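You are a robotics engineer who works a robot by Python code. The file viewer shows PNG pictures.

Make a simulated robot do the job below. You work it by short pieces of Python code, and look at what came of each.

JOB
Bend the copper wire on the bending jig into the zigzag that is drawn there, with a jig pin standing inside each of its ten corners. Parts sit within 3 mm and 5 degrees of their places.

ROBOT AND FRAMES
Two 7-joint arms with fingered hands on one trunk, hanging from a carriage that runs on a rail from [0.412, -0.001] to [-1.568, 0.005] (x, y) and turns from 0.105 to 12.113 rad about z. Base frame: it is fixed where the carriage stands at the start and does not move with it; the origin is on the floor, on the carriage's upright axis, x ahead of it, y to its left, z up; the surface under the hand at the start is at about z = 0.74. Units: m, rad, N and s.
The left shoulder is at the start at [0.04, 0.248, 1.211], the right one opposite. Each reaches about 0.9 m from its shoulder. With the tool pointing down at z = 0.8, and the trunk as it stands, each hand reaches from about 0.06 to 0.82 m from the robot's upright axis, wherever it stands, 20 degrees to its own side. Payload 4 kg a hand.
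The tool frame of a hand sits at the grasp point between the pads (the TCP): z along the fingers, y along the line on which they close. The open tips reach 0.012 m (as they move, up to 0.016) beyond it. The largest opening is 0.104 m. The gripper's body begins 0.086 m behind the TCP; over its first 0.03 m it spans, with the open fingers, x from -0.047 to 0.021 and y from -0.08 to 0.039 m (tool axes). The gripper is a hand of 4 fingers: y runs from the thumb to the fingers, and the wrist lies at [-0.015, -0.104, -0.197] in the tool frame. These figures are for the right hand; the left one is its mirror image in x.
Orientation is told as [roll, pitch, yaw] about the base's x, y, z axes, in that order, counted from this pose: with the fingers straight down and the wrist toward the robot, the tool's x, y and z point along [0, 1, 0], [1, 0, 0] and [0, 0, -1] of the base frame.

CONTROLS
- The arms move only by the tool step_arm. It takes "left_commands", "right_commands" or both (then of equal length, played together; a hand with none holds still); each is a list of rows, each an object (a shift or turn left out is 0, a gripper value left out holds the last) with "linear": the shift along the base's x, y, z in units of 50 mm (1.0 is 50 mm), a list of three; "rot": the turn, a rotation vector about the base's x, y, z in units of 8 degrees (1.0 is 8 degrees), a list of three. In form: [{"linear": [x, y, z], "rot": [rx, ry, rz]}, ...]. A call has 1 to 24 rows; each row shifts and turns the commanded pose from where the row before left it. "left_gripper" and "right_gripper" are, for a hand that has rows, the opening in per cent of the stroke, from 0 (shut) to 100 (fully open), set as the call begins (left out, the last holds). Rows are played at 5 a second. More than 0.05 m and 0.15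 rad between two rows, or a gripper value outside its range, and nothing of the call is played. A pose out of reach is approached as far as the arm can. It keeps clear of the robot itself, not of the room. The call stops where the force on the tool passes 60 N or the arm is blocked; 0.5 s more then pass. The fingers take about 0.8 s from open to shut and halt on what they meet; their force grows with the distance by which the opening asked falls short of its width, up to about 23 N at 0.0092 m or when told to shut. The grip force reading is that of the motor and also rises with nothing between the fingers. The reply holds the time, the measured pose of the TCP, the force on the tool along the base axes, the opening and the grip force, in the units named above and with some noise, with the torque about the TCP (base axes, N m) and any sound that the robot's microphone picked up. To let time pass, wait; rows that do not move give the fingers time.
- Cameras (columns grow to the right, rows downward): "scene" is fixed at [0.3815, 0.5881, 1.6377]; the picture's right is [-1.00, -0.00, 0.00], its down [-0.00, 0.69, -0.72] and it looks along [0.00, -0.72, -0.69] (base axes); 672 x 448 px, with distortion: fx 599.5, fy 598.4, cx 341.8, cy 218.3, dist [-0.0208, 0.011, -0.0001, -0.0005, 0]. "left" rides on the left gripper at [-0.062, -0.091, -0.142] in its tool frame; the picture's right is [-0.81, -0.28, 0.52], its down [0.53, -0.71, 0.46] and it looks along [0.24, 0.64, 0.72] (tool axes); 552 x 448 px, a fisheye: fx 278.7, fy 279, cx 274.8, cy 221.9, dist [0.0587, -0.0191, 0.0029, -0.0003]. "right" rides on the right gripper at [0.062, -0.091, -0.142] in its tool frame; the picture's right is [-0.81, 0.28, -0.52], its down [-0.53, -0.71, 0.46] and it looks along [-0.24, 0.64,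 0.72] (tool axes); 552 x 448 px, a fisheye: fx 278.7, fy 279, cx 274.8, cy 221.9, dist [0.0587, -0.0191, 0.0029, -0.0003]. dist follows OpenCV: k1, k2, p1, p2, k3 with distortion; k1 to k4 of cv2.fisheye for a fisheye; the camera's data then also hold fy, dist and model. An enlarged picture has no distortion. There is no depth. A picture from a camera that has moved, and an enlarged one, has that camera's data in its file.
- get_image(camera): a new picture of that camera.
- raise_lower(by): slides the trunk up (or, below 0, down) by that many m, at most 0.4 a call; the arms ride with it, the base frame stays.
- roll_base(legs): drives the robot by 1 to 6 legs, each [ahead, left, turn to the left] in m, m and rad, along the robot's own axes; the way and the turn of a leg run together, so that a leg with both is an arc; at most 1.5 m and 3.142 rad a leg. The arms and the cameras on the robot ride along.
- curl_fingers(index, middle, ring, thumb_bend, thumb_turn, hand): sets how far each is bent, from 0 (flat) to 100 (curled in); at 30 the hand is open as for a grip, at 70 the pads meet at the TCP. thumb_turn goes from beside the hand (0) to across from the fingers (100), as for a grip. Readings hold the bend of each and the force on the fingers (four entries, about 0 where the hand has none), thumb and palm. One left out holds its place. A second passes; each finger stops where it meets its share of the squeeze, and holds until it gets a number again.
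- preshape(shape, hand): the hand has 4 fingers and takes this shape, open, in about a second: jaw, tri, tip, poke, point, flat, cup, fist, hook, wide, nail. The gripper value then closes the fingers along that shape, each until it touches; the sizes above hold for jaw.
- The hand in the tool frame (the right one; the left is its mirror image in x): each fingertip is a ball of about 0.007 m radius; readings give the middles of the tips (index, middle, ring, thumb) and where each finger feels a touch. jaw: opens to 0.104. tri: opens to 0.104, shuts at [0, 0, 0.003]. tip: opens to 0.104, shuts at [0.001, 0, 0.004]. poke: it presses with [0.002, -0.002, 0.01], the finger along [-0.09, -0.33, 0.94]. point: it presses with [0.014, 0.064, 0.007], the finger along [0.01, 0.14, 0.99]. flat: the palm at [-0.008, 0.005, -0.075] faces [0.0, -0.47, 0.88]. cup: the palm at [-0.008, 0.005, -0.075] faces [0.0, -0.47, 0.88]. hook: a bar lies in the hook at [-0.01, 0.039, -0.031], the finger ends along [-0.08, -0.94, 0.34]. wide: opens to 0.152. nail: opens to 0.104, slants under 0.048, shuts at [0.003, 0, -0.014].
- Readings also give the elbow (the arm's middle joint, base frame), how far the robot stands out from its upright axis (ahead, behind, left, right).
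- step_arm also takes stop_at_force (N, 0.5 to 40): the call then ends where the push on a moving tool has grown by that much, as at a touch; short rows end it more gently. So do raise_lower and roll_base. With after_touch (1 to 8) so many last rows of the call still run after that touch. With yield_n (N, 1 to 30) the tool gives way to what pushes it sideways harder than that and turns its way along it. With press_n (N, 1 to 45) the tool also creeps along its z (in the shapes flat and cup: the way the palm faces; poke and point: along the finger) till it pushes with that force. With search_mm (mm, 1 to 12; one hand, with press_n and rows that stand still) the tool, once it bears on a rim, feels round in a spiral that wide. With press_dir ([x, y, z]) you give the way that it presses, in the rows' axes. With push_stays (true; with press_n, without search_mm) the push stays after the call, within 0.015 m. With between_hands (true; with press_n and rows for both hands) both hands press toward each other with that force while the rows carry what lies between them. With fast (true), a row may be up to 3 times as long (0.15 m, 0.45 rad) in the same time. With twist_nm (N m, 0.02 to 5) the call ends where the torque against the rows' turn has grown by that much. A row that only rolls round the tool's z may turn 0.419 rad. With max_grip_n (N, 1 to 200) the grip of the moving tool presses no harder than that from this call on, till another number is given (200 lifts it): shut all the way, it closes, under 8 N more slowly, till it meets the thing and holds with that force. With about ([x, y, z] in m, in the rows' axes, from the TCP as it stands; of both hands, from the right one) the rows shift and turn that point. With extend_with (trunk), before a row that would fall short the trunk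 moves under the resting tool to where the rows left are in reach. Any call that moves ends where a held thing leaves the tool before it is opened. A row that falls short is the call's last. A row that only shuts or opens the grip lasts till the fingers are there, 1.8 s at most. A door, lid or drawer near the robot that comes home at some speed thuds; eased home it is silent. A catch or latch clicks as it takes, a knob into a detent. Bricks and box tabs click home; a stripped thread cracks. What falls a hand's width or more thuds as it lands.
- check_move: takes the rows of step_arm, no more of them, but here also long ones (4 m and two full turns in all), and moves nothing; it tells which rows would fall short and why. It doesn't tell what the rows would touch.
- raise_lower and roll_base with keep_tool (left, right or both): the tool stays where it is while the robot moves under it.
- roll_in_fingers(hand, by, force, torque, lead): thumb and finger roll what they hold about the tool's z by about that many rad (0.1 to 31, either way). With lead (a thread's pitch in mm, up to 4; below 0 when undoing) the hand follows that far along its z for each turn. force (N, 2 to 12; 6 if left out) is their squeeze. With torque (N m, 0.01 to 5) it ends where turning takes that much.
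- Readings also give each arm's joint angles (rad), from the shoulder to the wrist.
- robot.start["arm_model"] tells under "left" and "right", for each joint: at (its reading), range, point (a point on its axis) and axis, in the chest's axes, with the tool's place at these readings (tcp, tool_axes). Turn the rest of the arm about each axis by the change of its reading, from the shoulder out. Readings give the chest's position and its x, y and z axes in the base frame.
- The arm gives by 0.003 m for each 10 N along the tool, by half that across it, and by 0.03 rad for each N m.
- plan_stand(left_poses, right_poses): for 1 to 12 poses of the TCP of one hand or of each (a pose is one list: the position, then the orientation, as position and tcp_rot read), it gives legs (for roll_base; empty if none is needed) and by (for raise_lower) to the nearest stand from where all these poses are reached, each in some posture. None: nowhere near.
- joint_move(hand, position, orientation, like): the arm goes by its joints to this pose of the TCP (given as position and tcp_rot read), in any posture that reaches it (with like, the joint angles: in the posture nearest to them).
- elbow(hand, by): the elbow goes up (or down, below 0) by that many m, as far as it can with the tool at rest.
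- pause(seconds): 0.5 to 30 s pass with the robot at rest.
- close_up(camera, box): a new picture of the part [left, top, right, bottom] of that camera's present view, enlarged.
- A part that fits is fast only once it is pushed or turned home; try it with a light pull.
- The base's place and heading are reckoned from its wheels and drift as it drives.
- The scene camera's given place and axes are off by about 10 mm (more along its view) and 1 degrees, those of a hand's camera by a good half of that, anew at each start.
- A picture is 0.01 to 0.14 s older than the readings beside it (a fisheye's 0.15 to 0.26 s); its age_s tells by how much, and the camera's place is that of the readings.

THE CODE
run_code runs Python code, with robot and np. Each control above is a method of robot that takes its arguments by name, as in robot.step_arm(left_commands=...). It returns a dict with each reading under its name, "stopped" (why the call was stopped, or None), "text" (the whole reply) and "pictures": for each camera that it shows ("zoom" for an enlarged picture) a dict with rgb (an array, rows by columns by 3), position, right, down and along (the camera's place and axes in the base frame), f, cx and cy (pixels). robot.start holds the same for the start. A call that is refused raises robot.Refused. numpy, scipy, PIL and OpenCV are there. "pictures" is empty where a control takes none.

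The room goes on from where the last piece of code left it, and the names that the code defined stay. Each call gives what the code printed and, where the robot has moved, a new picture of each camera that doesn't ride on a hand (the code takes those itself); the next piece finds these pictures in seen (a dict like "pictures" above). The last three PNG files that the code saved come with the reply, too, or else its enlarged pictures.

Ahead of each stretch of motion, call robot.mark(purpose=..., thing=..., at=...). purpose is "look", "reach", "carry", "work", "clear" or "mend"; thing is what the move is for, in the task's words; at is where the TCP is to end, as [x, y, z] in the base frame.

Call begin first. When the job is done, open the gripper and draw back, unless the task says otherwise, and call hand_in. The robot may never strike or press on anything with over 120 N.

Request:
begin()

```text
The code runs in /workdir/runs/start0.
time_s: 0.0
left_position: [0.4082, 0.3996, 1.0059]
left_tcp_rot: [0.0, 0.0, 0.0]
left_contact_force: [-0.8, -0.4, -0.2]
left_torque: [0.0, 0.01, 0.03]
left_opening: 0.1036
left_gripper_force: 0.0
left_shape: jaw
left_bend: [30.0, 30.0, 30.0, 30.0, 97.0]
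left_finger forces: [0.1, 0.0, 0.0, 0.0, 0.0, 0.0]
left_fingertips: [[-0.0064, 0.0574, 0.0026], [0.0106, 0.0592, 0.0037], [0.0273, 0.0599, -0.0002], [0.0, -0.0588, 0.0021]]
left_joint angles: [-0.194, 0.827, 0.508, 2.372, 0.915, -1.609, 0.304]
left_elbow: [0.0256, 0.4992, 1.0016]
right_position: [0.3965, -0.3809, 1.0707]
right_tcp_rot: [-0.001, 0.001, 0.0]
right_contact_force: [0.4, -0.5, 0.0]
right_torque: [0.0, 0.0, -0.03]
right_opening: 0.1037
right_gripper_force: 0.1
right_shape: jaw
right_bend: [30.0, 30.0, 30.0, 30.0, 97.0]
right_finger forces: [0.0, 0.1, 0.0, 0.0, 0.0, 0.0]
right_fingertips: [[0.0067, 0.0583, 0.0023], [-0.0118, 0.0585, 0.0033], [-0.0283, 0.0593, 0.0001], [-0.0001, -0.0587, 0.0022]]
right_joint angles: [0.365, 2.334, -0.466, 2.416, 1.614, -0.52, 0.74]
right_elbow: [-0.011, -0.4914, 1.4187]
trunk travel left (down, up): [-0.413, 0.35]
robot x, y, heading: [0.0022, -0.0015, -0.003]
stands out: [0.484, 0.094, 0.576, 0.573]
chest position: [0.0005, 0.0002, 1.2105]
chest axes: [[1.0, 0.0, 0.0], [0.0, 1.0, 0.0], [0.0, 0.0, 1.0]]
at 0 s; pictures: scene
```

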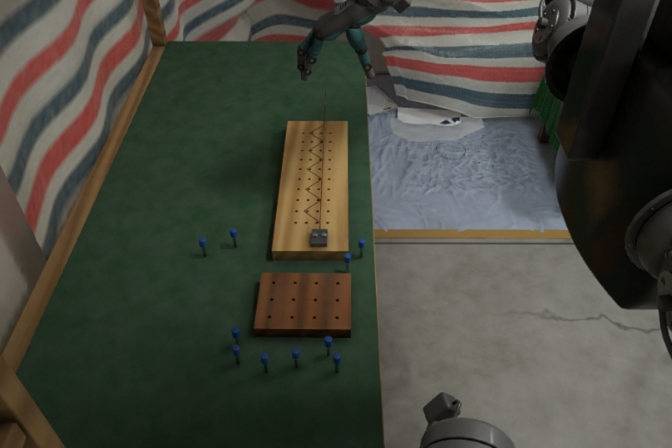

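```python
import json
print({k:v for k,v in robot.start.items() if k not in('pictures','text')})
from PIL import Image
def save(p,name):
    Image.fromarray(np.asarray(p['rgb']).astype(np.uint8)).save(name)
z1=robot.close_up(camera='scene',box=[250,80,390,270])['pictures']['zoom']
z2=robot.close_up(camera='scene',box=[180,215,390,390])['pictures']['zoom']
print({k:v for k,v in z1.items() if k!='rgb'}, z1['rgb'].shape)
```

```text
{'stopped': None, 'time_s': 0.0, 'left_position': [0.4082, 0.3996, 1.0059], 'left_tcp_rot': [0.0, 0.0, 0.0], 'left_contact_force': [-0.8, -0.4, -0.2], 'left_torque': [0.0, 0.01, 0.03], 'left_opening': 0.1036, 'left_gripper_force': 0.0, 'left_shape': 'jaw', 'left_bend': [30.0, 30.0, 30.0, 30.0, 97.0], 'left_finger forces': [0.1, 0.0, 0.0, 0.0, 0.0, 0.0], 'left_fingertips': [[-0.0064, 0.0574, 0.0026], [0.0106, 0.0592, 0.0037], [0.0273, 0.0599, -0.0002], [0.0, -0.0588, 0.0021]], 'left_joint angles': [-0.194, 0.827, 0.508, 2.372, 0.915, -1.609, 0.304], 'left_elbow': [0.0256, 0.4992, 1.0016], 'right_position': [0.3965, -0.3809, 1.0707], 'right_tcp_rot': [-0.001, 0.001, 0.0], 'right_contact_force': [0.4, -0.5, 0.0], 'right_torque': [0.0, 0.0, -0.03], 'right_opening': 0.1037, 'right_gripper_force': 0.1, 'right_shape': 'jaw', 'right_bend': [30.0, 30.0, 30.0, 30.0, 97.0], 'right_finger forces': [0.0, 0.1, 0.0, 0.0, 0.0, 0.0], 'right_fingertips': [[0.0067, 0.0583, 0.0023], [-0.0118, 0.0585, 0.0033], [-0.0283, 0.0593, 0.0001], [-0.0001, -0.0587, 0.0022]], 'right_joint angles': [0.365, 2.334, -0.466, 2.416, 1.614, -0.52, 0.74], 'right_elbow': [-0.011, -0.4914, 1.4187], 'trunk travel left (down, up)': [-0.413, 0.35], 'robot x, y, heading': [0.0022, -0.0015, -0.003], 'stands out': [0.484, 0.094, 0.576, 0.573], 'chest position': [0.0005, 0.0002, 1.2105], 'chest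 axes': [[1.0, 0.0, 0.0], [0.0, 1.0, 0.0], [0.0, 0.0, 1.0]], 'arm_model': {'left': {'at': [-0.19356, 0.82711, 0.50737, 2.37208, 0.91473, -1.60937, 0.30439], 'range': [[-1.15192, 2.96706], [-0.40143, 2.56563], [-2.56563, 2.56563], [0.03491, 2.51327], [-2.86234, 2.86234], [-2.00713, 2.00713], [-3.00197, 3.00197]], 'point': [[0.04, 0.1765, 0.0], [0.04, 0.2483, 0.0], [0.0273, 0.3199, -0.0647], [0.0262, 0.4972, -0.2099], [0.127, 0.4865, -0.1521], [0.3034, 0.4149, -0.0076], [0.3365, 0.4148, -0.0516]], 'axis': [[0.0, -1.0, 0.0], [0.9813, 0.0, -0.1923], [0.1302, -0.7359, 0.6644], [0.3532, -0.5917, -0.7246], [-0.7381, 0.2997, -0.6045], [-0.2401, -0.954, -0.1798], [-0.6016, 0.0008, 0.7988]], 'slides': [False, False, False, False, False, False, False], 'tcp': [0.4078, 0.3997, -0.2049], 'tool_axes': [[0.0007, 1.0, -0.0005], [1.0, -0.0007, -0.0003], [-0.0003, -0.0005, -1.0]]}, 'right': {'at': [0.36512, 2.33298, -0.46653, 2.41588, 1.61426, -0.51976, 0.74002], 'range': [[-1.15192, 2.96706], [-0.40143, 2.56563], [-2.56563, 2.56563], [0.03491, 2.51327], [-2.86234, 2.86234], [-2.00713, 2.00713], [-3.00197, 3.00197]], 'point': [[0.04, -0.1765, 0.0], [0.04, -0.2483, 0.0], [0.016, -0.3187, 0.0628], [-0.0108, -0.4925, 0.2098], [0.0978, -0.4768, 0.1701], [0.2926, -0.3967, 0.0572], [0.3257, -0.3967, 0.0133]], 'axis': [[0.0, -1.0, 0.0], [-0.9341, 0.0, -0.3571], [-0.2466, -0.7233, 0.645], [0.1893, 0.6168, 0.764], [0.8153, 0.3349, -0.4724], [0.5385, -0.7384, 0.4059], [0.6019, 0.0, -0.7986]], 'slides': [False, False, False, False, False, False, False], 'tcp': [0.3971, -0.3817, -0.14], 'tool_axes': [[0.0, 1.0, 0.0], [1.0, 0.0, 0.0001], [0.0001, 0.0, -1.0]]}}}
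{'position': array([0.3815, 0.5881, 1.6377]), 'right': array([-1.   , -0.002,  0.   ]), 'down': array([-0.0013,  0.6895, -0.7243]), 'along': array([ 0.0014, -0.7243, -0.6895]), 'f': 1409.0, 'cx': 387.2, 'cy': 326.0, 'age_s': 0.019} (448, 672, 3)
at 0 s; pictures: 002_zoom.png, 003_zoom.png
```

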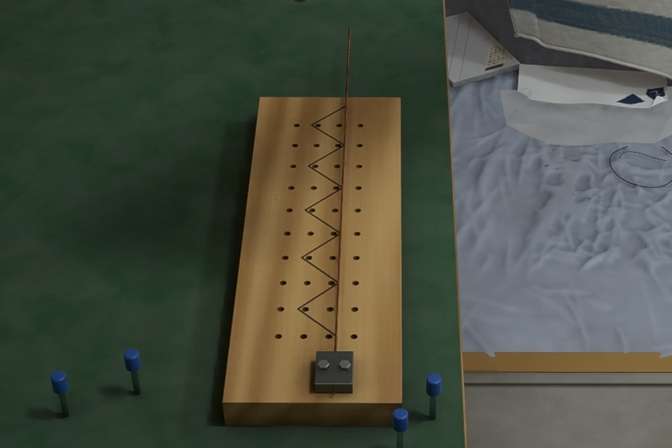

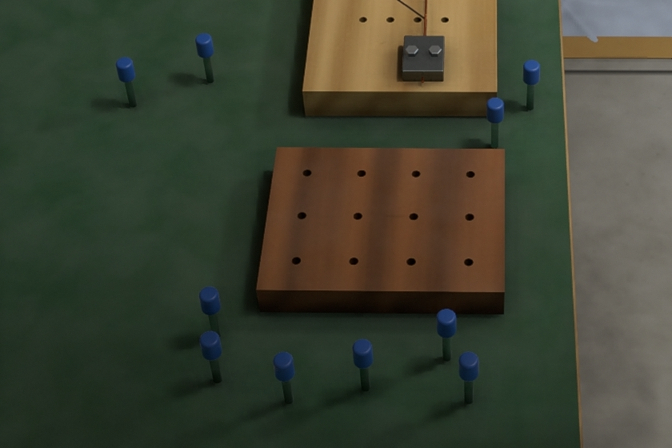

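```python
z3=robot.close_up(camera='scene',box=[275,175,365,255])['pictures']['zoom']
z4=robot.close_up(camera='scene',box=[275,110,365,190])['pictures']['zoom']
save(z3,'a.png');save(z4,'b.png')
L=robot.get_image(camera='left')['pictures']['left']
R=robot.get_image(camera='right')['pictures']['right']
Image.fromarray(np.hstack([L['rgb'],R['rgb']]).astype(np.uint8)).save('c.png')
for p in (z3,z4,L,R): print({k:v for k,v in p.items() if k!='rgb'})
```

```text
{'position': array([0.3815, 0.5881, 1.6377]), 'right': array([-1.   , -0.002,  0.   ]), 'down': array([-0.0013,  0.6895, -0.7243]), 'along': array([ 0.0014, -0.7243, -0.6895]), 'f': 3351.7, 'cx': 457.8, 'cy': 242.3, 'age_s': 0.019}
{'position': array([0.3815, 0.5881, 1.6377]), 'right': array([-1.   , -0.002,  0.   ]), 'down': array([-0.0013,  0.6895, -0.7243]), 'along': array([ 0.0014, -0.7243, -0.6895]), 'f': 3348.2, 'cx': 457.7, 'cy': 606.2, 'age_s': 0.019}
{'position': array([0.3164, 0.3378, 1.1465]), 'right': array([-0.2749, -0.8107, -0.517 ]), 'down': array([-0.7118,  0.5331, -0.4574]), 'along': array([ 0.6464,  0.2423, -0.7235]), 'f': 278.7, 'cx': 274.8, 'cy': 221.9, 'fy': 279.0, 'dist': array([ 0.0587, -0.0191,  0.0029, -0.0003]), 'model': 'fisheye', 'age_s': 0.185}
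{'position': array([ 0.3063, -0.3204,  1.2113]), 'right': array([ 0.2769, -0.8101,  0.5167]), 'down': array([-0.7122, -0.5341, -0.4556]), 'along': array([ 0.6451, -0.2418, -0.7248]), 'f': 278.7, 'cx': 274.8, 'cy': 221.9, 'fy': 279.0, 'dist': array([ 0.0587, -0.0191,  0.0029, -0.0003]), 'model': 'fisheye', 'age_s': 0.242}
at 0 s; pictures: a.png, b.png, c.png
```

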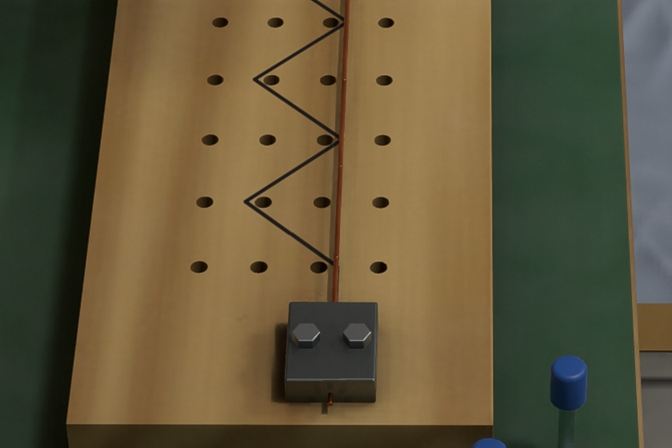

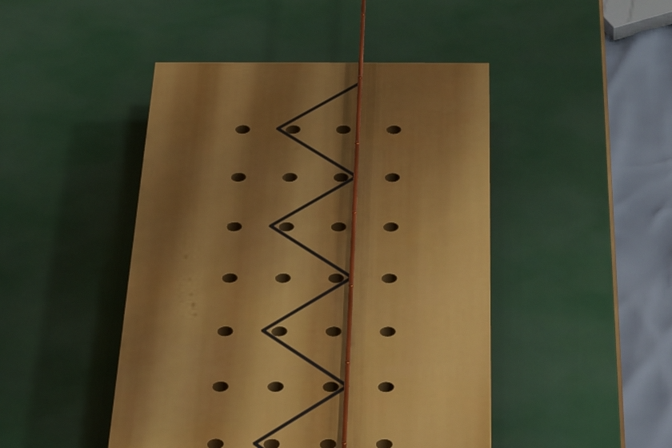

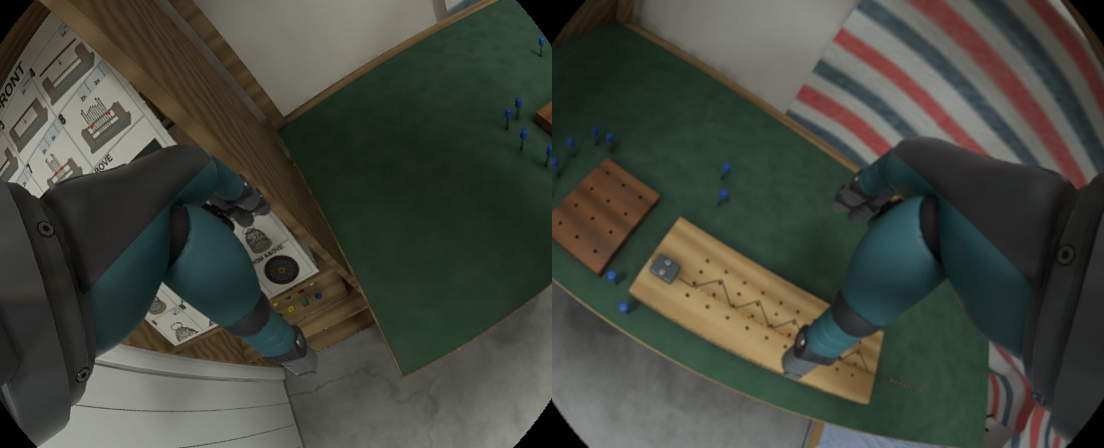

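```python
import cv2
def ray(p,u,v):
    if p.get('model')=='fisheye':
        K=np.array([[p['f'],0,p['cx']],[0,p['fy'],p['cy']],[0,0,1.]])
        x,y=cv2.fisheye.undistortPoints(np.array([[[u,v]]],float),K,np.array(p['dist'],float)).ravel()
    elif 'dist' in p and p['dist'] is not None:
        K=np.array([[p['f'],0,p['cx']],[0,p['fy'],p['cy']],[0,0,1.]])
        x,y=cv2.undistortPoints(np.array([[[u,v]]],float),K,np.array(p['dist'],float)).ravel()
    else:
        x,y=(u-p['cx'])/p['f'],(v-p['cy'])/p['f']
    d=x*np.array(p['right'])+y*np.array(p['down'])+np.array(p['along'])
    return np.array(p['position'],float),d/np.linalg.norm(d)
def onz(p,u,v,z):
    o,d=ray(p,u,v); return o+d*(z-o[2])/d[2]
np.set_printoptions(precision=4,suppress=True,linewidth=160)
for n,(u,v) in dict(r1c1=(199,267),r1c2=(259,267),r1c3=(319,267),r1c4=(378,267),r2c2=(263,202),r3c3=(325,140),cornerL=(68,424),cornerR=(493,424)).items():
    print(n,onz(z3,u,v,0.76))
for n,(u,v) in dict(r10c2=(293,129),r9c3=(341,177),cL=(155,62),cR=(489,63)).items():
    print(n,onz(z4,u,v,0.76))
print('tip',onz(z1,349,27,0.765))
for (u,v) in [(132,105),(209,81),(530,108),(494,146),(216,380),(288,402),(365,389),(446,359),(468,402)]:
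    print(onz(z2,u,v,0.74))
zr=robot.close_up(camera='right',box=[60,210,220,340])['pictures']['zoom']
zr2=robot.close_up(camera='right',box=[0,110,200,260])['pictures']['zoom']
zs=robot.close_up(camera='scene',box=[300,220,380,280])['pictures']['zoom']
```

```text
r1c1 [ 0.4808 -0.3202  0.76  ]
r1c2 [ 0.4582 -0.3202  0.76  ]
r1c3 [ 0.4356 -0.3203  0.76  ]
r1c4 [ 0.4133 -0.3203  0.76  ]
r2c2 [ 0.4583 -0.3562  0.76  ]
r3c3 [ 0.4355 -0.392   0.76  ]
cornerL [ 0.5232 -0.2389  0.76  ]
cornerR [ 0.3705 -0.2392  0.76  ]
r10c2 [ 0.4575 -0.6432  0.76  ]
r9c3 [ 0.4351 -0.6073  0.76  ]
cL [ 0.5228 -0.6955  0.76  ]
cR [ 0.3696 -0.695   0.76  ]
tip [ 0.4284 -0.8299  0.765 ]
[ 0.662  -0.2424  0.74  ]
[ 0.6039 -0.269   0.74  ]
[ 0.3439 -0.2397  0.74  ]
[ 0.3728 -0.1995  0.74  ]
[0.5625 0.0114 0.74  ]
[0.512  0.0283 0.74  ]
[0.4609 0.0182 0.74  ]
[ 0.4066 -0.0056  0.74  ]
[0.3912 0.0281 0.74  ]
at 0 s; pictures: 008_zoom.png, 009_zoom.png, 010_zoom.png
```

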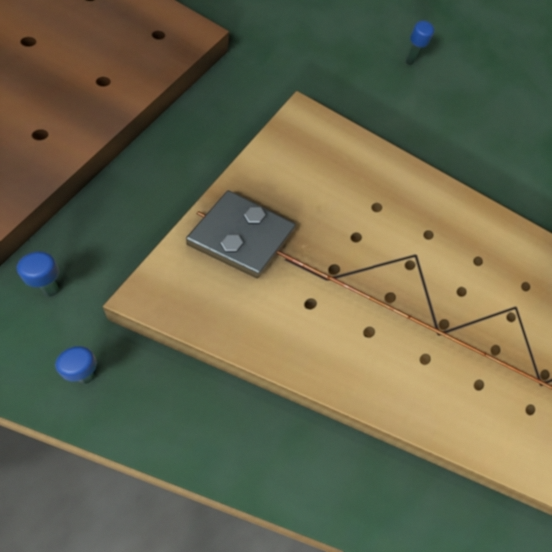

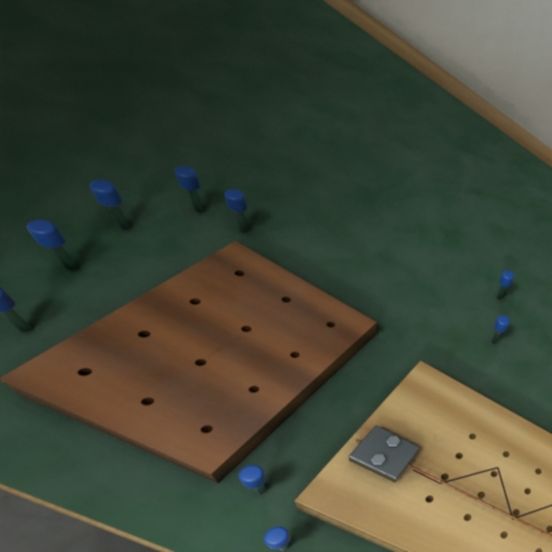

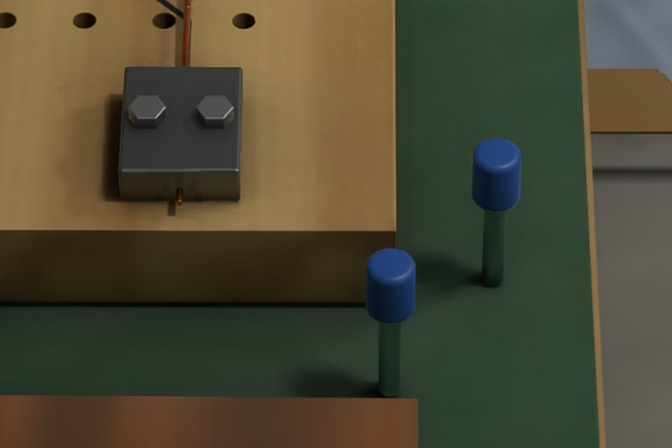

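```python
from scipy.spatial.transform import Rotation as Rot
from scipy.optimize import least_squares
from scipy import ndimage as ndi
def zoom(cam,box):
    p=robot.close_up(camera=cam,box=[int(round(b)) for b in box])['pictures']['zoom']; p['cam']=cam; return p
def camR(p):
    M=np.array([p['right'],p['down'],p['along']],float).T
    U,_,Vt=np.linalg.svd(M); return U@Vt
CAL={'scene':np.zeros(6),'right':np.zeros(6),'left':np.zeros(6)}
def pose(p,cal=None):
    c=CAL[p['cam']] if cal is None else cal
    R0=camR(p); return np.array(p['position'],float)+R0@c[:3], R0@Rot.from_rotvec(c[3:]).as_matrix()
def proj(p,X,cal=None):
    o,Rm=pose(p,cal); q=(np.atleast_2d(X)-o)@Rm
    if p.get('model')=='fisheye':
        r=np.hypot(q[:,0],q[:,1]); th=np.arctan2(r,q[:,2]); k=p['dist']
        td=th*(1+k[0]*th**2+k[1]*th**4+k[2]*th**6+k[3]*th**8)
        return np.c_[p['f']*td*q[:,0]/r+p['cx'],p['fy']*td*q[:,1]/r+p['cy']]
    x,y=q[:,0]/q[:,2],q[:,1]/q[:,2]
    if p.get('dist') is not None:
        k=p['dist']; r2=x*x+y*y; s=1+k[0]*r2+k[1]*r2*r2
        x,y=x*s+2*k[2]*x*y+k[3]*(r2+2*x*x), y*s+k[2]*(r2+2*y*y)+2*k[3]*x*y
    return np.c_[p['f']*x+p['cx'],p.get('fy',p['f'])*y+p['cy']]
def cray(p,u,v):
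    q=dict(p); o,Rm=pose(p); q['position']=o;q['right'],q['down'],q['along']=Rm.T
    return ray(q,u,v)
def conz(p,u,v,z):
    o,d=cray(p,u,v); return o+d*(z-o[2])/d[2]
def blob(p,u,v,r):
    g=np.asarray(p['rgb'],float)[...,:2].mean(2)
    for it in range(3):
        u0,v0=int(round(u)),int(round(v))
        if u0-r<0 or v0-r<0 or u0+r>=g.shape[1] or v0+r>=g.shape[0]: return None
        w=g[v0-r:v0+r+1,u0-r:u0+r+1]; bg=np.percentile(w,75); lo=w.min()
        if lo>0.75*bg: return None
        m=np.clip((bg*0.88-w)/(bg*0.88-bg*0.62),0,1)
        lab,n=ndi.label(m>0.15); k=lab[np.unravel_index(np.argmin(ndi.gaussian_filter(w,1)),w.shape)]
        if k==0: return None
        m=m*ndi.binary_dilation(lab==k)
        cy,cx=ndi.center_of_mass(m); u,v=u0-r+cx,v0-r+cy
    return np.array([u,v])
for p in (z1,z2,z3,z4,zs): p['cam']='scene'
for p in (zr,zr2,R): p['cam']='right'
L['cam']='left'
def tri(obs):
    A=np.zeros((3,3));b=np.zeros(3)
    for p,u,v in obs:
        o,d=cray(p,u,v); M=np.eye(3)-np.outer(d,d); A+=M;b+=M@o
    X=np.linalg.solve(A,b)
    return X,[proj(p,X)[0]-[u,v] for p,u,v in obs]
print(tri([(z3,199,267),(zr,377,207)]))
print(tri([(z3,378,267),(zr,310,303)]))
print(tri([(z3,384,80),(zr,479,385)]))
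print(tri([(zs,493,281),(zr,87,378)]))
print({k:v for k,v in zr.items() if k!='rgb'})
zr3=zoom('right',[180,260,380,420])
zl=zoom('left',[470,70,552,180])
zs2=zoom('scene',[220,315,310,385])
```

```text
(array([ 0.4796, -0.3012,  0.7789]), [array([-2.3763, -1.1101]), array([-1.2715,  1.158 ])])
(array([ 0.414 , -0.3014,  0.7789]), [array([-3.5647, -1.1253]), array([-2.0338,  2.0721])])
(array([ 0.414 , -0.4059,  0.7799]), [array([-4.1843, -1.5745]), array([-2.1348,  2.5864])])
(array([ 0.3459, -0.2333,  0.7462]), [array([-6.3485, -0.8481]), array([-3.3056,  3.2185])])
{'position': array([ 0.3063, -0.3204,  1.2113]), 'right': array([ 0.2769, -0.8101,  0.5167]), 'down': array([-0.7122, -0.5341, -0.4556]), 'along': array([ 0.6451, -0.2418, -0.7248]), 'f': 689.1, 'cx': 688.7, 'cy': 104.4, 'age_s': 0.242, 'cam': 'right'}
at 0 s; pictures: 011_zoom.png, 012_zoom.png, 013_zoom.png
```

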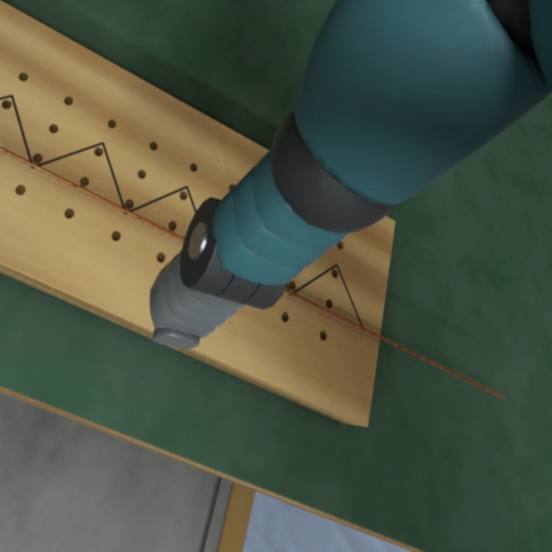

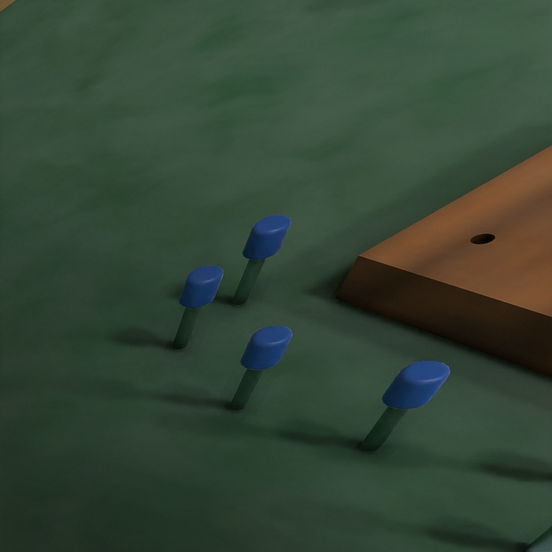

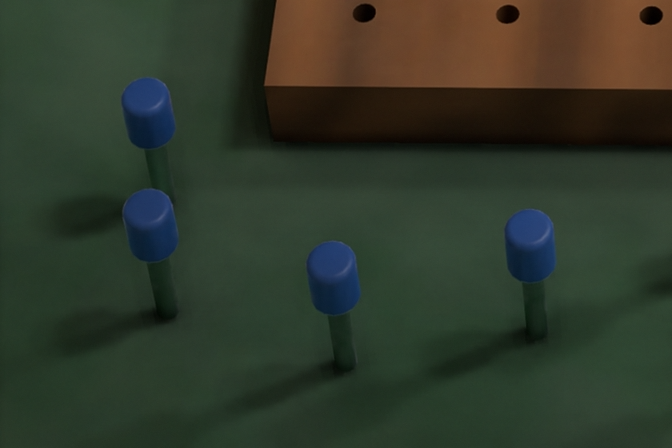

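```python
def blues(p,minpx=25):
    a=np.asarray(p['rgb'],float); s=a[...,2]-np.maximum(a[...,0],a[...,1]*0.85)
    m=(a[...,2]>1.45*a[...,1])&(a[...,2]>1.6*a[...,0])&(a[...,2]>25)
    m=ndi.binary_fill_holes(ndi.binary_closing(m,iterations=2))
    lab,n=ndi.label(m); out=[]
    for k in range(1,n+1):
        ys,xs=np.nonzero(lab==k)
        if len(ys)<minpx or xs.min()<=2 or ys.min()<=2 or xs.max()>=m.shape[1]-3 or ys.max()>=m.shape[0]-3: continue
        out.append((xs.mean(),ys.mean(),len(ys)))
    return out
# jig: x0,y0 (row1,col3), z, yaw, px, py ; rack likewise
G=dict(jig=np.array([0.4358,-0.3012,0.779,0,0.022,0.035]),rack=np.array([0.39,-0.05,0.77,0,0.04,0.04]))
def gridpt(g,i,j):
    c,s=np.cos(g[3]),np.sin(g[3]); a,b=i*g[4],-j*g[5]
    return np.array([g[0]+c*a-s*b,g[1]+s*a+c*b,g[2]])
def hole(r,c): return gridpt(G['jig'],3-c,r-1)
a=conz(z2,468,262,0.777);b=conz(z2,296,261,0.777);c=conz(z2,470,174,0.777);print(a,b,c)
G['rack']=np.array([a[0],a[1],0.777,0,(b[0]-a[0])/3,(a[1]-c[1])/2])
PIN={}
names='A B C D E F G H I J'.split()
for n,(u,v) in zip(names,[(531,72),(495,110),(205,45),(125,70),(446,322),(469,365),(362,353),(283,365),(210,345),(209,301)]):
    PIN[n]=conz(z2,u,v,0.792); print(n,PIN[n])
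OBS=[]
def add_holes(p,grids=('jig','rack'),tol=0.6):
    n=0
    for gname in grids:
        idx=[(3-c,r-1) for r in range(1,11) for c in (1,2,3,4) if c in(1,4) or (c==2 and r%2==1)] if gname=='jig' else [(i,j) for i in range(4) for j in range(3)]
        for i,j in idx:
            X=gridpt(G[gname],i,j); uv=proj(p,X)[0]
            o,Rm=pose(p)
            if (X-o)@Rm[:,2]<0.02: continue
            rad=max(np.linalg.norm(proj(p,X+d)[0]-uv) for d in ([0.0033,0,0],[0,0.0033,0],[0.0023,0.0023,0],[0.0023,-0.0023,0]))
            b=blob(p,uv[0],uv[1],int(rad*2.0+2))
            if b is None or np.linalg.norm(b-uv)>rad*3*tol+2: continue
            OBS.append((p,(gname,i,j),b,max(0.3,rad*0.06)));n+=1
    return n
def add_pins(p,which=None):
    bl=blues(p);n=0
    for k,X in PIN.items():
        if which and k not in which: continue
        uv=proj(p,X)[0]
        if not bl: break
        d=[np.hypot(b[0]-uv[0],b[1]-uv[1]) for b in bl]; i=int(np.argmin(d)); rad=np.sqrt(bl[i][2]/np.pi)
        if d[i]<rad*1.6: OBS.append((p,('pin',k),np.array(bl[i][:2]),max(0.5,rad*0.04)));n+=1
    return n
zs3=zoom('scene',[275,320,365,385]);zs4=zoom('scene',[180,215,270,275]);zs5=zoom('scene',[255,268,360,338])
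for p in (z3,z4,zs5,zr,zr2,zr3): print(add_holes(p))
for p in (zs,zs2,zs3,zs4,zr,zr2,zl): print('pins',add_pins(p),blues(p))
def ba(verbose=True):
    pk=list(PIN); 
    x0=np.r_[CAL['scene'],CAL['right'],CAL['left'],G['jig'],G['rack'],np.concatenate([PIN[k][:2] for k in pk]),np.mean([PIN[k][2] for k in pk])]
    pics={}
    for o in OBS: pics.setdefault(id(o[0]),[]).append(o)
    def un(x):
        return dict(scene=x[:6],right=x[6:12],left=x[12:18]),dict(jig=x[18:24],rack=x[24:30]),{k:np.r_[x[30+2*i:32+2*i],x[-1]] for i,k in enumerate(pk)}
    def f(x):
        cal,g,pin=un(x); r=[]
        for ol in pics.values():
            p=ol[0][0]
            X=np.array([pin[o[1][1]] if o[1][0]=='pin' else gridpt(g[o[1][0]],*o[1][1:]) for o in ol])
            r.append(((proj(p,X,cal[p['cam']])-np.array([o[2] for o in ol]))/np.array([o[3] for o in ol])[:,None]).ravel())
        r+= [cal['scene']/[.007,.007,.012,.012,.012,.012],cal['right']/[.004,.004,.006,.007,.007,.007],cal['left']/[.004,.004,.006,.007,.007,.007]]
        return np.concatenate(r)
    s=least_squares(f,x0,loss='soft_l1',x_scale=0.001)
    cal,g,pin=un(s.x); CAL.update(cal);G.update(g);PIN.update(pin)
    sd=np.sqrt(np.diag(np.linalg.pinv(s.jac.T@s.jac)))
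    if verbose:
        print(CAL);print(G,'sd',sd[18:24]);print(PIN)
        i=0
        for ol in pics.values():
            r=s.fun[i:i+2*len(ol)];i+=2*len(ol); print(ol[0][0]['cam'],len(ol),'rms %.2f max %.2f'%(np.sqrt((r**2).mean()),abs(r).max()))
ba()
```

```text
[ 0.3918 -0.0601  0.777 ] [ 0.5115 -0.0607  0.777 ] [ 0.3909 -0.1398  0.777 ]
A [ 0.3446 -0.2294  0.792 ]
B [ 0.3724 -0.1897  0.792 ]
C [ 0.5993 -0.2583  0.792 ]
D [ 0.6573 -0.2309  0.792 ]
E [0.4057 0.0002 0.792 ]
F [0.3903 0.0333 0.792 ]
G [0.4598 0.0243 0.792 ]
H [0.5102 0.0335 0.792 ]
I [0.5593 0.0184 0.792 ]
J [ 0.5645 -0.0162  0.792 ]
13
15
12
15
20
14
pins 2 [(np.float64(496.8364953432218), np.float64(173.99827526733355), 2899), (np.float64(390.92552845528456), np.float64(284.88878048780487), 3075)]
pins 4 [(np.float64(148.33770375620128), np.float64(112.38766832034018), 2822), (np.float64(150.72653337851577), np.float64(224.62216197899016), 2951), (np.float64(530.1033662019721), np.float64(245.04828289697383), 2941), (np.float64(333.34978180597517), np.float64(277.2151728768043), 2979)]
pins 3 [(np.float64(392.6124814264487), np.float64(147.35780089153047), 3365), (np.float64(167.14488966318234), np.float64(229.60075493612078), 3444), (np.float64(452.1256529309344), np.float64(263.8592571096924), 3446)]
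pins 2 [(np.float64(398.0295717199184), np.float64(132.71583956492182), 2942), (np.float64(167.53261578604045), np.float64(203.24885844748857), 3066)]
pins 3 [(np.float64(421.6921296296296), np.float64(33.425925925925924), 432), (np.float64(36.1923828125), np.float64(268.470703125), 1024), (np.float64(74.64814814814815), np.float64(362.96604938271605), 972)]
pins 8 [(np.float64(186.83042394014961), np.float64(177.64588528678306), 401), (np.float64(105.03669724770643), np.float64(192.5137614678899), 545), (np.float64(235.19607843137254), np.float64(199.94117647058823), 357), (np.float64(45.32592592592592), np.float64(233.07407407407408), 675), (np.float64(506.2621951219512), np.float64(278.2926829268293), 164), (np.float64(501.5444444444444), np.float64(323.2944444444444), 180), (np.float64(251.1662817551963), np.float64(475.6997690531178), 433), (np.float64(276.1197007481297), np.float64(537.0149625935162), 401)]
pins 4 [(np.float64(266.65731614859743), np.float64(236.69219105382865), 1319), (np.float64(201.00580431177445), np.float64(285.9726368159204), 1206), (np.float64(266.3175257731959), np.float64(347.00962199312715), 1455), (np.float64(416.0448275862069), np.float64(384.1098522167488), 2030)]
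{'scene': array([-0.0014,  0.0088,  0.0115,  0.0063, -0.0014, -0.0006]), 'right': array([ 0.001 ,  0.0005,  0.0005, -0.0085,  0.0058,  0.0042]), 'left': array([-0.0013, -0.0002, -0.0041, -0.0068, -0.0022, -0.0073])}
{'jig': array([ 0.4376, -0.3054,  0.7731, -0.0004,  0.022 ,  0.0353]), 'rack': array([ 0.3943, -0.0659,  0.7692, -0.0078,  0.0399,  0.0399])} sd [0.0043 0.0041 0.0063 0.0055 0.0002 0.0003]
{'A': array([ 0.3474, -0.2356,  0.784 ]), 'B': array([ 0.3754, -0.1955,  0.784 ]), 'C': array([ 0.6026, -0.2644,  0.784 ]), 'D': array([ 0.6597, -0.2378,  0.784 ]), 'E': array([ 0.408 , -0.0047,  0.784 ]), 'F': array([0.3932, 0.0285, 0.784 ]), 'G': array([0.4619, 0.0191, 0.784 ]), 'H': array([0.5119, 0.0289, 0.784 ]), 'I': array([0.5609, 0.0131, 0.784 ]), 'J': array([ 0.5662, -0.0223,  0.784 ])}
scene 13 rms 0.10 max 0.27
scene 15 rms 0.13 max 0.43
scene 12 rms 0.11 max 0.27
right 18 rms 0.25 max 0.65
right 28 rms 0.31 max 0.73
right 14 rms 4.45 max 18.64
scene 2 rms 0.41 max 0.69
scene 4 rms 0.14 max 0.22
scene 3 rms 0.11 max 0.26
scene 2 rms 0.19 max 0.29
left 4 rms 0.18 max 0.34
at 0 s; pictures: 014_zoom.png, 015_zoom.png, 016_zoom.png
```

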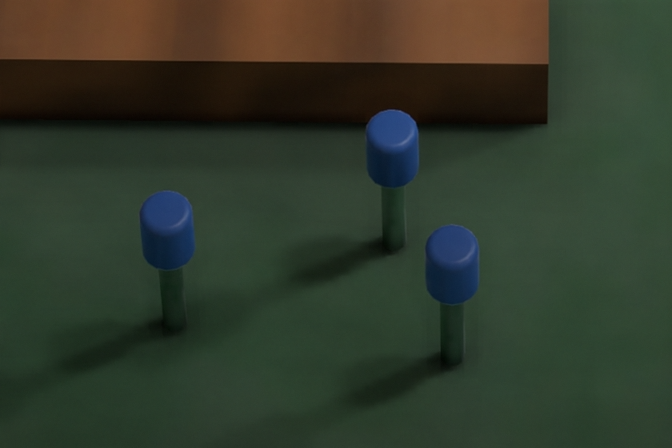

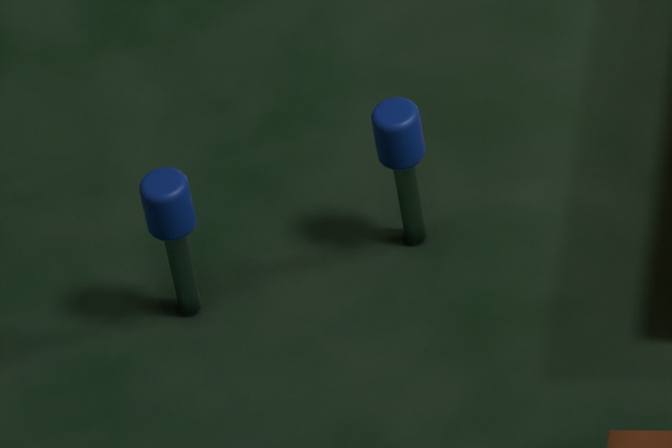

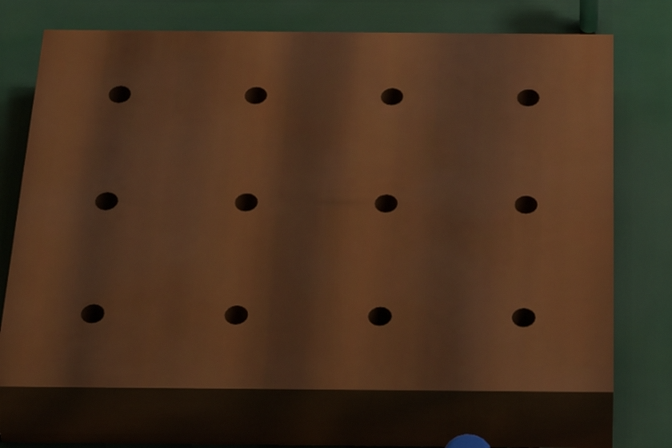

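```python
def obsX(o): return PIN[o[1][1]] if o[1][0]=='pin' else gridpt(G[o[1][0]],*o[1][1:])
def prune(th=3):
    global OBS
    n=len(OBS); OBS=[o for o in OBS if np.linalg.norm(proj(o[0],obsX(o))[0]-o[2])/o[3]<th]; print('pruned',n-len(OBS))
prune();ba()
def vert(p,u,v,xy):
    o,d=cray(p,u,v); t=((np.array(xy)-o[:2])@d[:2])/(d[:2]@d[:2]); return o+t*d
# pin F in zs3: foot centre, head lower rim, head top centre
for nm,(u,v) in dict(foot=(452.5,355),headlow=(452.5,285),headtop=(452,243)).items(): print(nm,vert(zs3,u,v,PIN['F'][:2]))
o,_=pose(zs3);D=(PIN['F']-o)@pose(zs3)[1][:,2]; print('mm/px',D/zs3['f']*1000,'head',54*D/zs3['f'],'shank',23*D/zs3['f'])
zt=G['jig'][2]
a=conz(zs,396,231,zt);print('corner',a,vert(zs,394,303,a[:2]))
a=conz(zs5,613,392,G['rack'][2]);print('rack corner',a)
for (u,v) in [(334,265),(245,201),(341,139),(254,79),(345,21)]: print('drawn',conz(z3,u,v,zt))
for (u,v) in [(345,386),(262,330),(351,277),(270,226),(355,177),(277,128),(358,85)]: print('drawn',conz(z4,u,v,zt))
print([hole(r,3 if r%2 else 2) for r in range(1,11)])
print('tip',tri([(z1,349,27),(zr3,504,398)]))
print('stub',tri([(zs,179,202),(zr,199,213)]))
zw=zoom('scene',[305,205,335,235]); zw2=zoom('right',[120,265,180,305]);zw3=zoom('scene',[310,85,340,125])
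```

```text
pruned 1
{'scene': array([-0.0015,  0.0083,  0.0112,  0.0059, -0.0015, -0.0007]), 'right': array([ 0.0009,  0.0006,  0.0005, -0.0079,  0.0062,  0.0043]), 'left': array([-0.0014, -0.0003, -0.0041, -0.007 , -0.0023, -0.0077])}
{'jig': array([ 0.4379, -0.3054,  0.7732, -0.0002,  0.022 ,  0.0353]), 'rack': array([ 0.3945, -0.0659,  0.7692, -0.0075,  0.0399,  0.0399])} sd [0.0043 0.0041 0.0063 0.0055 0.0002 0.0003]
{'A': array([ 0.3477, -0.2356,  0.7841]), 'B': array([ 0.3756, -0.1955,  0.7841]), 'C': array([ 0.6028, -0.2644,  0.7841]), 'D': array([ 0.66  , -0.2377,  0.7841]), 'E': array([ 0.4082, -0.0047,  0.7841]), 'F': array([0.3933, 0.0285, 0.7841]), 'G': array([0.4621, 0.0191, 0.7841]), 'H': array([0.5121, 0.029 , 0.7841]), 'I': array([0.5611, 0.0131, 0.7841]), 'J': array([ 0.5664, -0.0222,  0.7841])}
scene 13 rms 0.10 max 0.24
scene 15 rms 0.14 max 0.40
scene 12 rms 0.11 max 0.27
right 18 rms 0.25 max 0.63
right 28 rms 0.31 max 0.72
right 13 rms 0.23 max 0.50
scene 2 rms 0.41 max 0.66
scene 4 rms 0.13 max 0.23
scene 3 rms 0.11 max 0.26
scene 2 rms 0.19 max 0.31
left 4 rms 0.18 max 0.34
foot [0.3935 0.0285 0.7447]
headlow [0.3933 0.0285 0.7751]
headtop [0.3933 0.0285 0.7928]
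mm/px 0.2388559381412656 head 0.012898220659628342 shank 0.005493686577249109
corner [ 0.374  -0.2253  0.7732] [ 0.3744 -0.2253  0.7453]
rack corner [ 0.3697 -0.0407  0.7692]
drawn [ 0.4321 -0.3064  0.7732]
drawn [ 0.4666 -0.3411  0.7732]
drawn [ 0.4316 -0.3764  0.7732]
drawn [ 0.4666 -0.4116  0.7732]
drawn [ 0.4321 -0.4473  0.7732]
drawn [ 0.432  -0.4468  0.7732]
drawn [ 0.4668 -0.4824  0.7732]
drawn [ 0.4315 -0.5176  0.7732]
drawn [ 0.4667 -0.5526  0.7732]
drawn [ 0.4317 -0.5876  0.7732]
drawn [ 0.4667 -0.6237  0.7732]
drawn [ 0.4322 -0.6567  0.7732]
[array([ 0.4379, -0.3054,  0.7732]), array([ 0.4599, -0.3407,  0.7732]), array([ 0.4379, -0.3759,  0.7732]), array([ 0.4599, -0.4112,  0.7732]), array([ 0.4378, -0.4465,  0.7732]), array([ 0.4599, -0.4818,  0.7732]), array([ 0.4378, -0.517 ,  0.7732]), array([ 0.4598, -0.5523,  0.7732]), array([ 0.4378, -0.5876,  0.7732]), array([ 0.4598, -0.6229,  0.7732])]
tip (array([ 0.431 , -0.8026,  0.7804]), [array([0.3757, 0.3393]), array([ 0.4894, -0.5006])])
stub (array([ 0.4313, -0.2316,  0.7775]), [array([-0.4973, -0.1573]), array([-0.2237,  0.1957])])
at 0 s; pictures: 017_zoom.png, 018_zoom.png, 019_zoom.png
```

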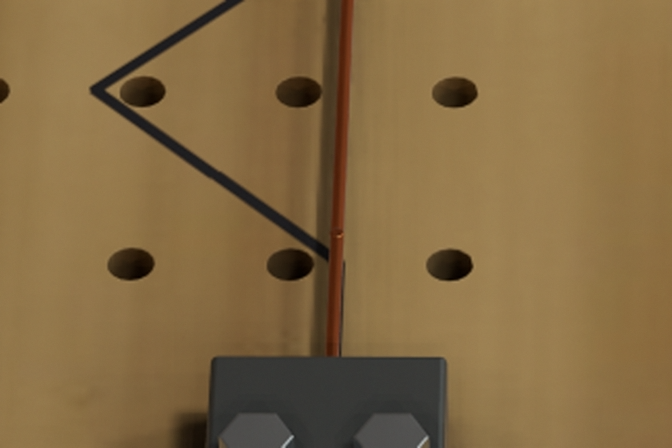

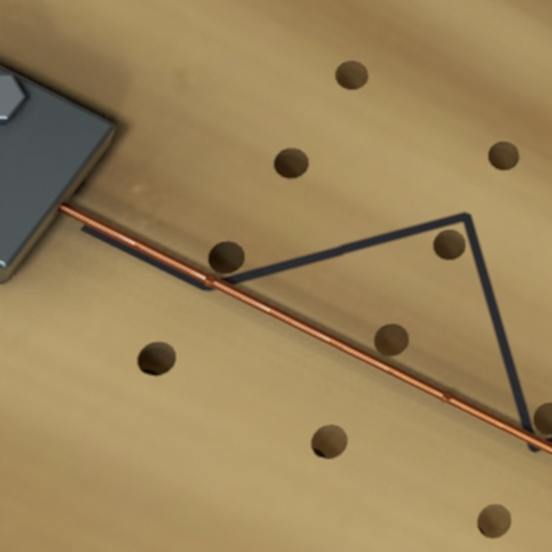

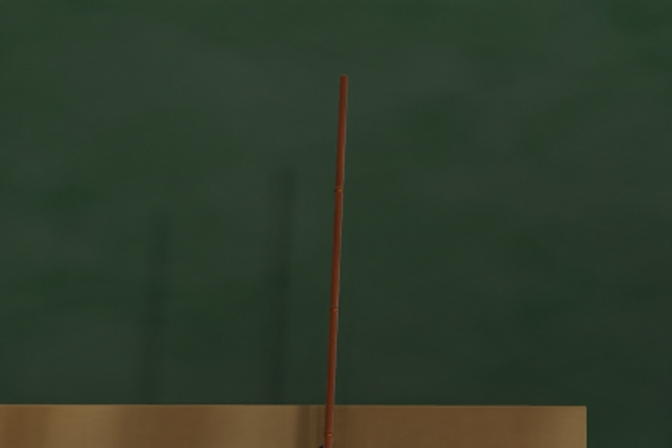

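```python
S={}
def upd(r):
    S.update({k:v for k,v in r.items() if k not in('pictures','text')}); return r
def show(r=None):
    print('t',S['time_s'],'stop',S['stopped'],'pos',S['right_position'],'rot',S['right_tcp_rot'],'F',S['right_contact_force'],'T',S['right_torque'],'open',S['right_opening'],'grip',S['right_gripper_force'],'ff',S['right_finger forces'])
    print('  tips',S['right_fingertips'],'bend',S['right_bend'],'q',S['right_joint angles'], {k:v for k,v in S.items() if 'sound' in k or 'touch' in k})
upd(robot.start)
P0=np.array(S['right_position'])
for tgt in ([0.348,-0.236,0.79],[0.66,-0.238,0.79],[0.56,0.013,0.79],[0.393,0.03,0.79],[0.46,-0.623,0.79],[0.42,-0.68,0.78]):
    r=robot.check_move(right_commands=[{'linear':list((np.array(tgt)-P0)/0.05)}]); print(tgt,r['text'][:300])
robot.mark(purpose='reach',thing='jig pin',at=[0.348,-0.236,0.79])
r=upd(robot.preshape(shape='tri',hand='right')); print(r['text'])
```

```text
[0.348, -0.236, 0.79] right hand would fall short: row 1 (row 1: joint 4 at its end (1 is at the shoulder); short by 0.249 m and 0.0 rad; another posture of the arm reaches the last pose; with extend_with the robot looks for a place from which the rows are in reach)
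right fingertips at the last pose, as now bent (base fr
[0.66, -0.238, 0.79] every row is in reach
right fingertips at the last pose, as now bent (base frame): [[0.719, -0.233, 0.787], [0.72, -0.25, 0.786], [0.72, -0.267, 0.79], [0.602, -0.239, 0.788]]
[0.56, 0.013, 0.79] every row is in reach
right fingertips at the last pose, as now bent (base frame): [[0.619, 0.018, 0.787], [0.62, 0.001, 0.786], [0.62, -0.016, 0.79], [0.502, 0.012, 0.788]]
[0.393, 0.03, 0.79] right hand would fall short: row 1 (row 1: joint 4 at its end (1 is at the shoulder); short by 0.424 m and 0.0 rad; another posture of the arm reaches the last pose; with extend_with the robot looks for a place from which the rows are in reach)
right fingertips at the last pose, as now bent (base fr
[0.46, -0.623, 0.79] every row is in reach
right fingertips at the last pose, as now bent (base frame): [[0.519, -0.618, 0.787], [0.52, -0.635, 0.786], [0.52, -0.652, 0.79], [0.402, -0.624, 0.788]]
[0.42, -0.68, 0.78] every row is in reach
right fingertips at the last pose, as now bent (base frame): [[0.479, -0.675, 0.777], [0.48, -0.692, 0.776], [0.48, -0.709, 0.78], [0.362, -0.681, 0.778]]
time_s: 0.9
left_position: [0.4082, 0.3996, 1.0059]
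left_tcp_rot: [0.0, 0.0, 0.0]
left_contact_force: [0.3, -0.8, 0.7]
left_torque: [-0.01, -0.02, 0.01]
left_opening: 0.1036
left_gripper_force: 0.1
left_shape: jaw
left_bend: [30.0, 30.0, 30.0, 30.0, 97.0]
left_finger forces: [0.0, 0.0, 0.0, 0.0, 0.1, 0.1]
left_fingertips: [[-0.0064, 0.0574, 0.0026], [0.0106, 0.0592, 0.0037], [0.0273, 0.0599, -0.0002], [0.0, -0.0588, 0.0021]]
left_joint angles: [-0.194, 0.827, 0.508, 2.372, 0.915, -1.609, 0.304]
left_elbow: [0.0256, 0.4992, 1.0016]
right_position: [0.3965, -0.3809, 1.0707]
right_tcp_rot: [-0.001, 0.001, 0.0]
right_contact_force: [-1.2, -0.3, 0.0]
right_torque: [-0.01, 0.02, 0.02]
right_opening: 0.1022
right_gripper_force: 0.0
right_shape: tri
right_bend: [31.0, 30.0, 92.0, 30.0, 97.0]
right_finger forces: [0.0, 0.0, 0.0, 0.0, 0.0, 0.1]
right_fingertips: [[0.0096, 0.0578, 0.0037], [-0.0088, 0.0595, 0.0042], [-0.025, -0.0073, -0.0497], [-0.0001, -0.0587, 0.0022]]
right_joint angles: [0.365, 2.334, -0.466, 2.416, 1.614, -0.52, 0.74]
right_elbow: [-0.011, -0.4914, 1.4187]
trunk travel left (down, up): [-0.413, 0.35]
robot x, y, heading: [0.0022, -0.0015, -0.003]
stands out: [0.484, 0.094, 0.576, 0.573]
chest position: [0.0005, 0.0002, 1.2105]
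chest axes: [[1.0, 0.0, 0.0], [0.0, 1.0, 0.0], [0.0, 0.0, 1.0]]
at 1 s; pictures: scene
```

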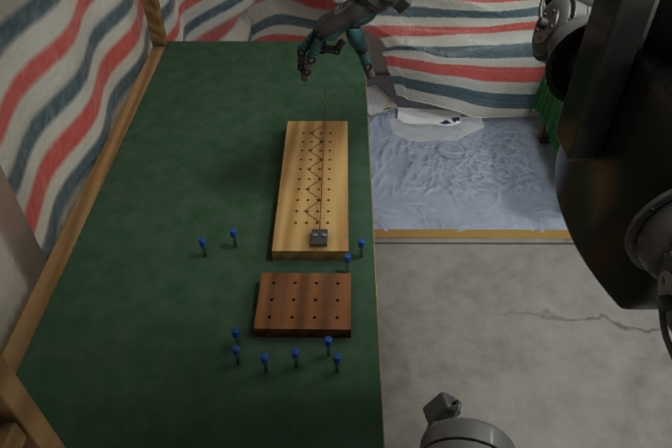

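```python
CMD=np.array(S['right_position'],float); YAW=0.0
def pos(): return np.array(S['right_position'],float)
def curve(pts,blend=0.03):
    pts=[np.array(p,float) for p in pts]; out=[pts[0]]
    for i in range(1,len(pts)-1):
        a,b,c=pts[i-1],pts[i],pts[i+1]; la,lc=np.linalg.norm(a-b),np.linalg.norm(c-b)
        if la<1e-6 or lc<1e-6: continue
        r=blend[i-1] if np.ndim(blend) else blend
        p0=b+(a-b)/la*min(r,la/2 if i>1 else la*0.9); p2=b+(c-b)/lc*min(r,lc/2 if i<len(pts)-2 else lc*0.9)
        for t in np.linspace(0,1,12): out.append((1-t)**2*p0+2*t*(1-t)*b+t*t*p2)
    out.append(pts[-1]); return np.array(out)
def sample(C,vmax=0.045,v0=0.012,v1=0.006,acc=0.014):
    s=np.r_[0,np.cumsum(np.linalg.norm(np.diff(C,axis=0),axis=1))]; Lx=s[-1]
    if Lx<1e-6: return np.array([C[-1]])
    ss=np.linspace(0,Lx,400); v=np.minimum(vmax,np.minimum(np.sqrt(v0**2+2*acc*ss),np.sqrt(v1**2+2*acc*0.6*(Lx-ss))))
    t=np.r_[0,np.cumsum(np.diff(ss)/((v[1:]+v[:-1])/2))]; n=max(1,int(np.ceil(t[-1])))
    si=np.interp(np.linspace(0,t[-1],n+1)[1:],t,ss)
    return np.c_[[np.interp(si,s,C[:,k]) for k in range(3)]].T
def rows_of(P,rot=None):
    D=np.diff(np.vstack([CMD,P]),axis=0); rows=[{'linear':[float(x) for x in d/0.05]} for d in D]
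    if rot is not None:
        w=np.linalg.norm(D,axis=1)+1e-9; w/=w.sum()
        for r,wi in zip(rows,w): r['rot']=[float(x) for x in np.array(rot)*wi/np.radians(8)]
    return rows
def play(P,grip=None,rot=None,hold=0,**kw):
    global CMD
    rows=rows_of(P,rot)+[{'linear':[0,0,0]}]*hold
    assert len(rows)<=24,len(rows)
    if grip is not None: kw['right_gripper']=grip
    r=upd(robot.step_arm(right_commands=rows,**kw)); S['text']=r['text']
    if r['stopped'] or 'press_n' in kw: CMD=pos()
    else: CMD=np.array(P[-1],float)
    return r
def go(pts,blend=0.03,grip=None,rot=None,hold=0,prof={},**kw):
    return play(sample(curve([CMD]+list(pts),blend),**prof),grip,rot,hold,**kw)
def chk(pts):
    D=np.diff(np.vstack([CMD]+[np.array(p) for p in pts]),axis=0)
    return robot.check_move(right_commands=[{'linear':[float(x) for x in d/0.05]} for d in D])['text'].split('\nright fingertips')[0]
def box_for(cam,pts,margin=8):
    p=robot.get_image(camera=cam)['pictures'][cam]; p['cam']=cam
    uv=proj(p,np.array(pts)); H,W=p['rgb'].shape[:2]
    return p,[max(0,uv[:,0].min()-margin),max(0,uv[:,1].min()-margin),min(W,uv[:,0].max()+margin),min(H,uv[:,1].max()+margin)]
r=upd(robot.raise_lower(by=0.06)); CMD=pos(); show()
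print(chk([[0.603,-0.264,0.83],[0.603,-0.264,0.79],[0.44,-0.3,0.85],[0.348,-0.236,0.85],[0.348,-0.236,0.79],[0.39,0.03,0.85],[0.39,0.03,0.79],[0.56,0.013,0.79],[0.46,-0.623,0.85],[0.50,-0.66,0.785],[0.42,-0.68,0.785],[0.66,-0.238,0.79]]))
robot.mark(purpose='reach',thing='jig pin',at=[0.603,-0.264,0.79])
go([[0.51,-0.315,0.96]],grip=36,prof=dict(v1=0.015)); show(); print(CMD)
R1=robot.get_image(camera='right')['pictures']['right'];R1['cam']='right';save(R1,'a.png')
print({k:v for k,v in R1.items() if k!='rgb'})
```

```text
t 2.2 stop None pos [0.3988, -0.3815, 1.1294] rot [-0.001, 0.001, 0.0] F [-0.1, -0.6, 0.4] T [0.0, 0.01, 0.0] open 0.1022 grip 0.0 ff [0.1, 0.1, 0.1, 0.0, 0.0, 0.1]
  tips [[0.0096, 0.0578, 0.0037], [-0.0088, 0.0595, 0.0042], [-0.0251, -0.0062, -0.0542], [-0.0004, -0.0597, 0.0015]] bend [31.0, 30.0, 95.0, 30.0, 97.0] q [0.363, 2.334, -0.466, 2.416, 1.614, -0.518, 0.742] {}
every row is in reach
t 4.1 stop None pos [0.5099, -0.3163, 0.962] rot [-0.003, 0.003, 0.0] F [-0.2, -0.1, -0.5] T [0.0, 0.0, 0.02] open 0.0375 grip 0.0 ff [0.1, 0.0, 0.0, 0.0, 0.0, 0.1]
  tips [[0.0093, 0.0256, 0.004], [-0.0091, 0.0256, 0.0041], [-0.0251, -0.0062, -0.0542], [0.0, -0.0268, 0.0032]] bend [56.0, 56.0, 95.0, 56.0, 100.0] q [-0.831, 2.129, 0.36, 2.103, 0.798, -0.637, 1.461] {}
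[ 0.51  -0.315  0.96 ]
{'position': array([ 0.4187, -0.2529,  1.1045]), 'right': array([ 0.276 , -0.8102,  0.5171]), 'down': array([-0.7146, -0.5328, -0.4533]), 'along': array([ 0.6427, -0.2445, -0.726 ]), 'f': 278.7, 'cx': 274.8, 'cy': 221.9, 'fy': 279.0, 'dist': array([ 0.0587, -0.0191,  0.0029, -0.0003]), 'model': 'fisheye', 'age_s': 0.249, 'cam': 'right'}
at 4 s; pictures: scene, a.png
```

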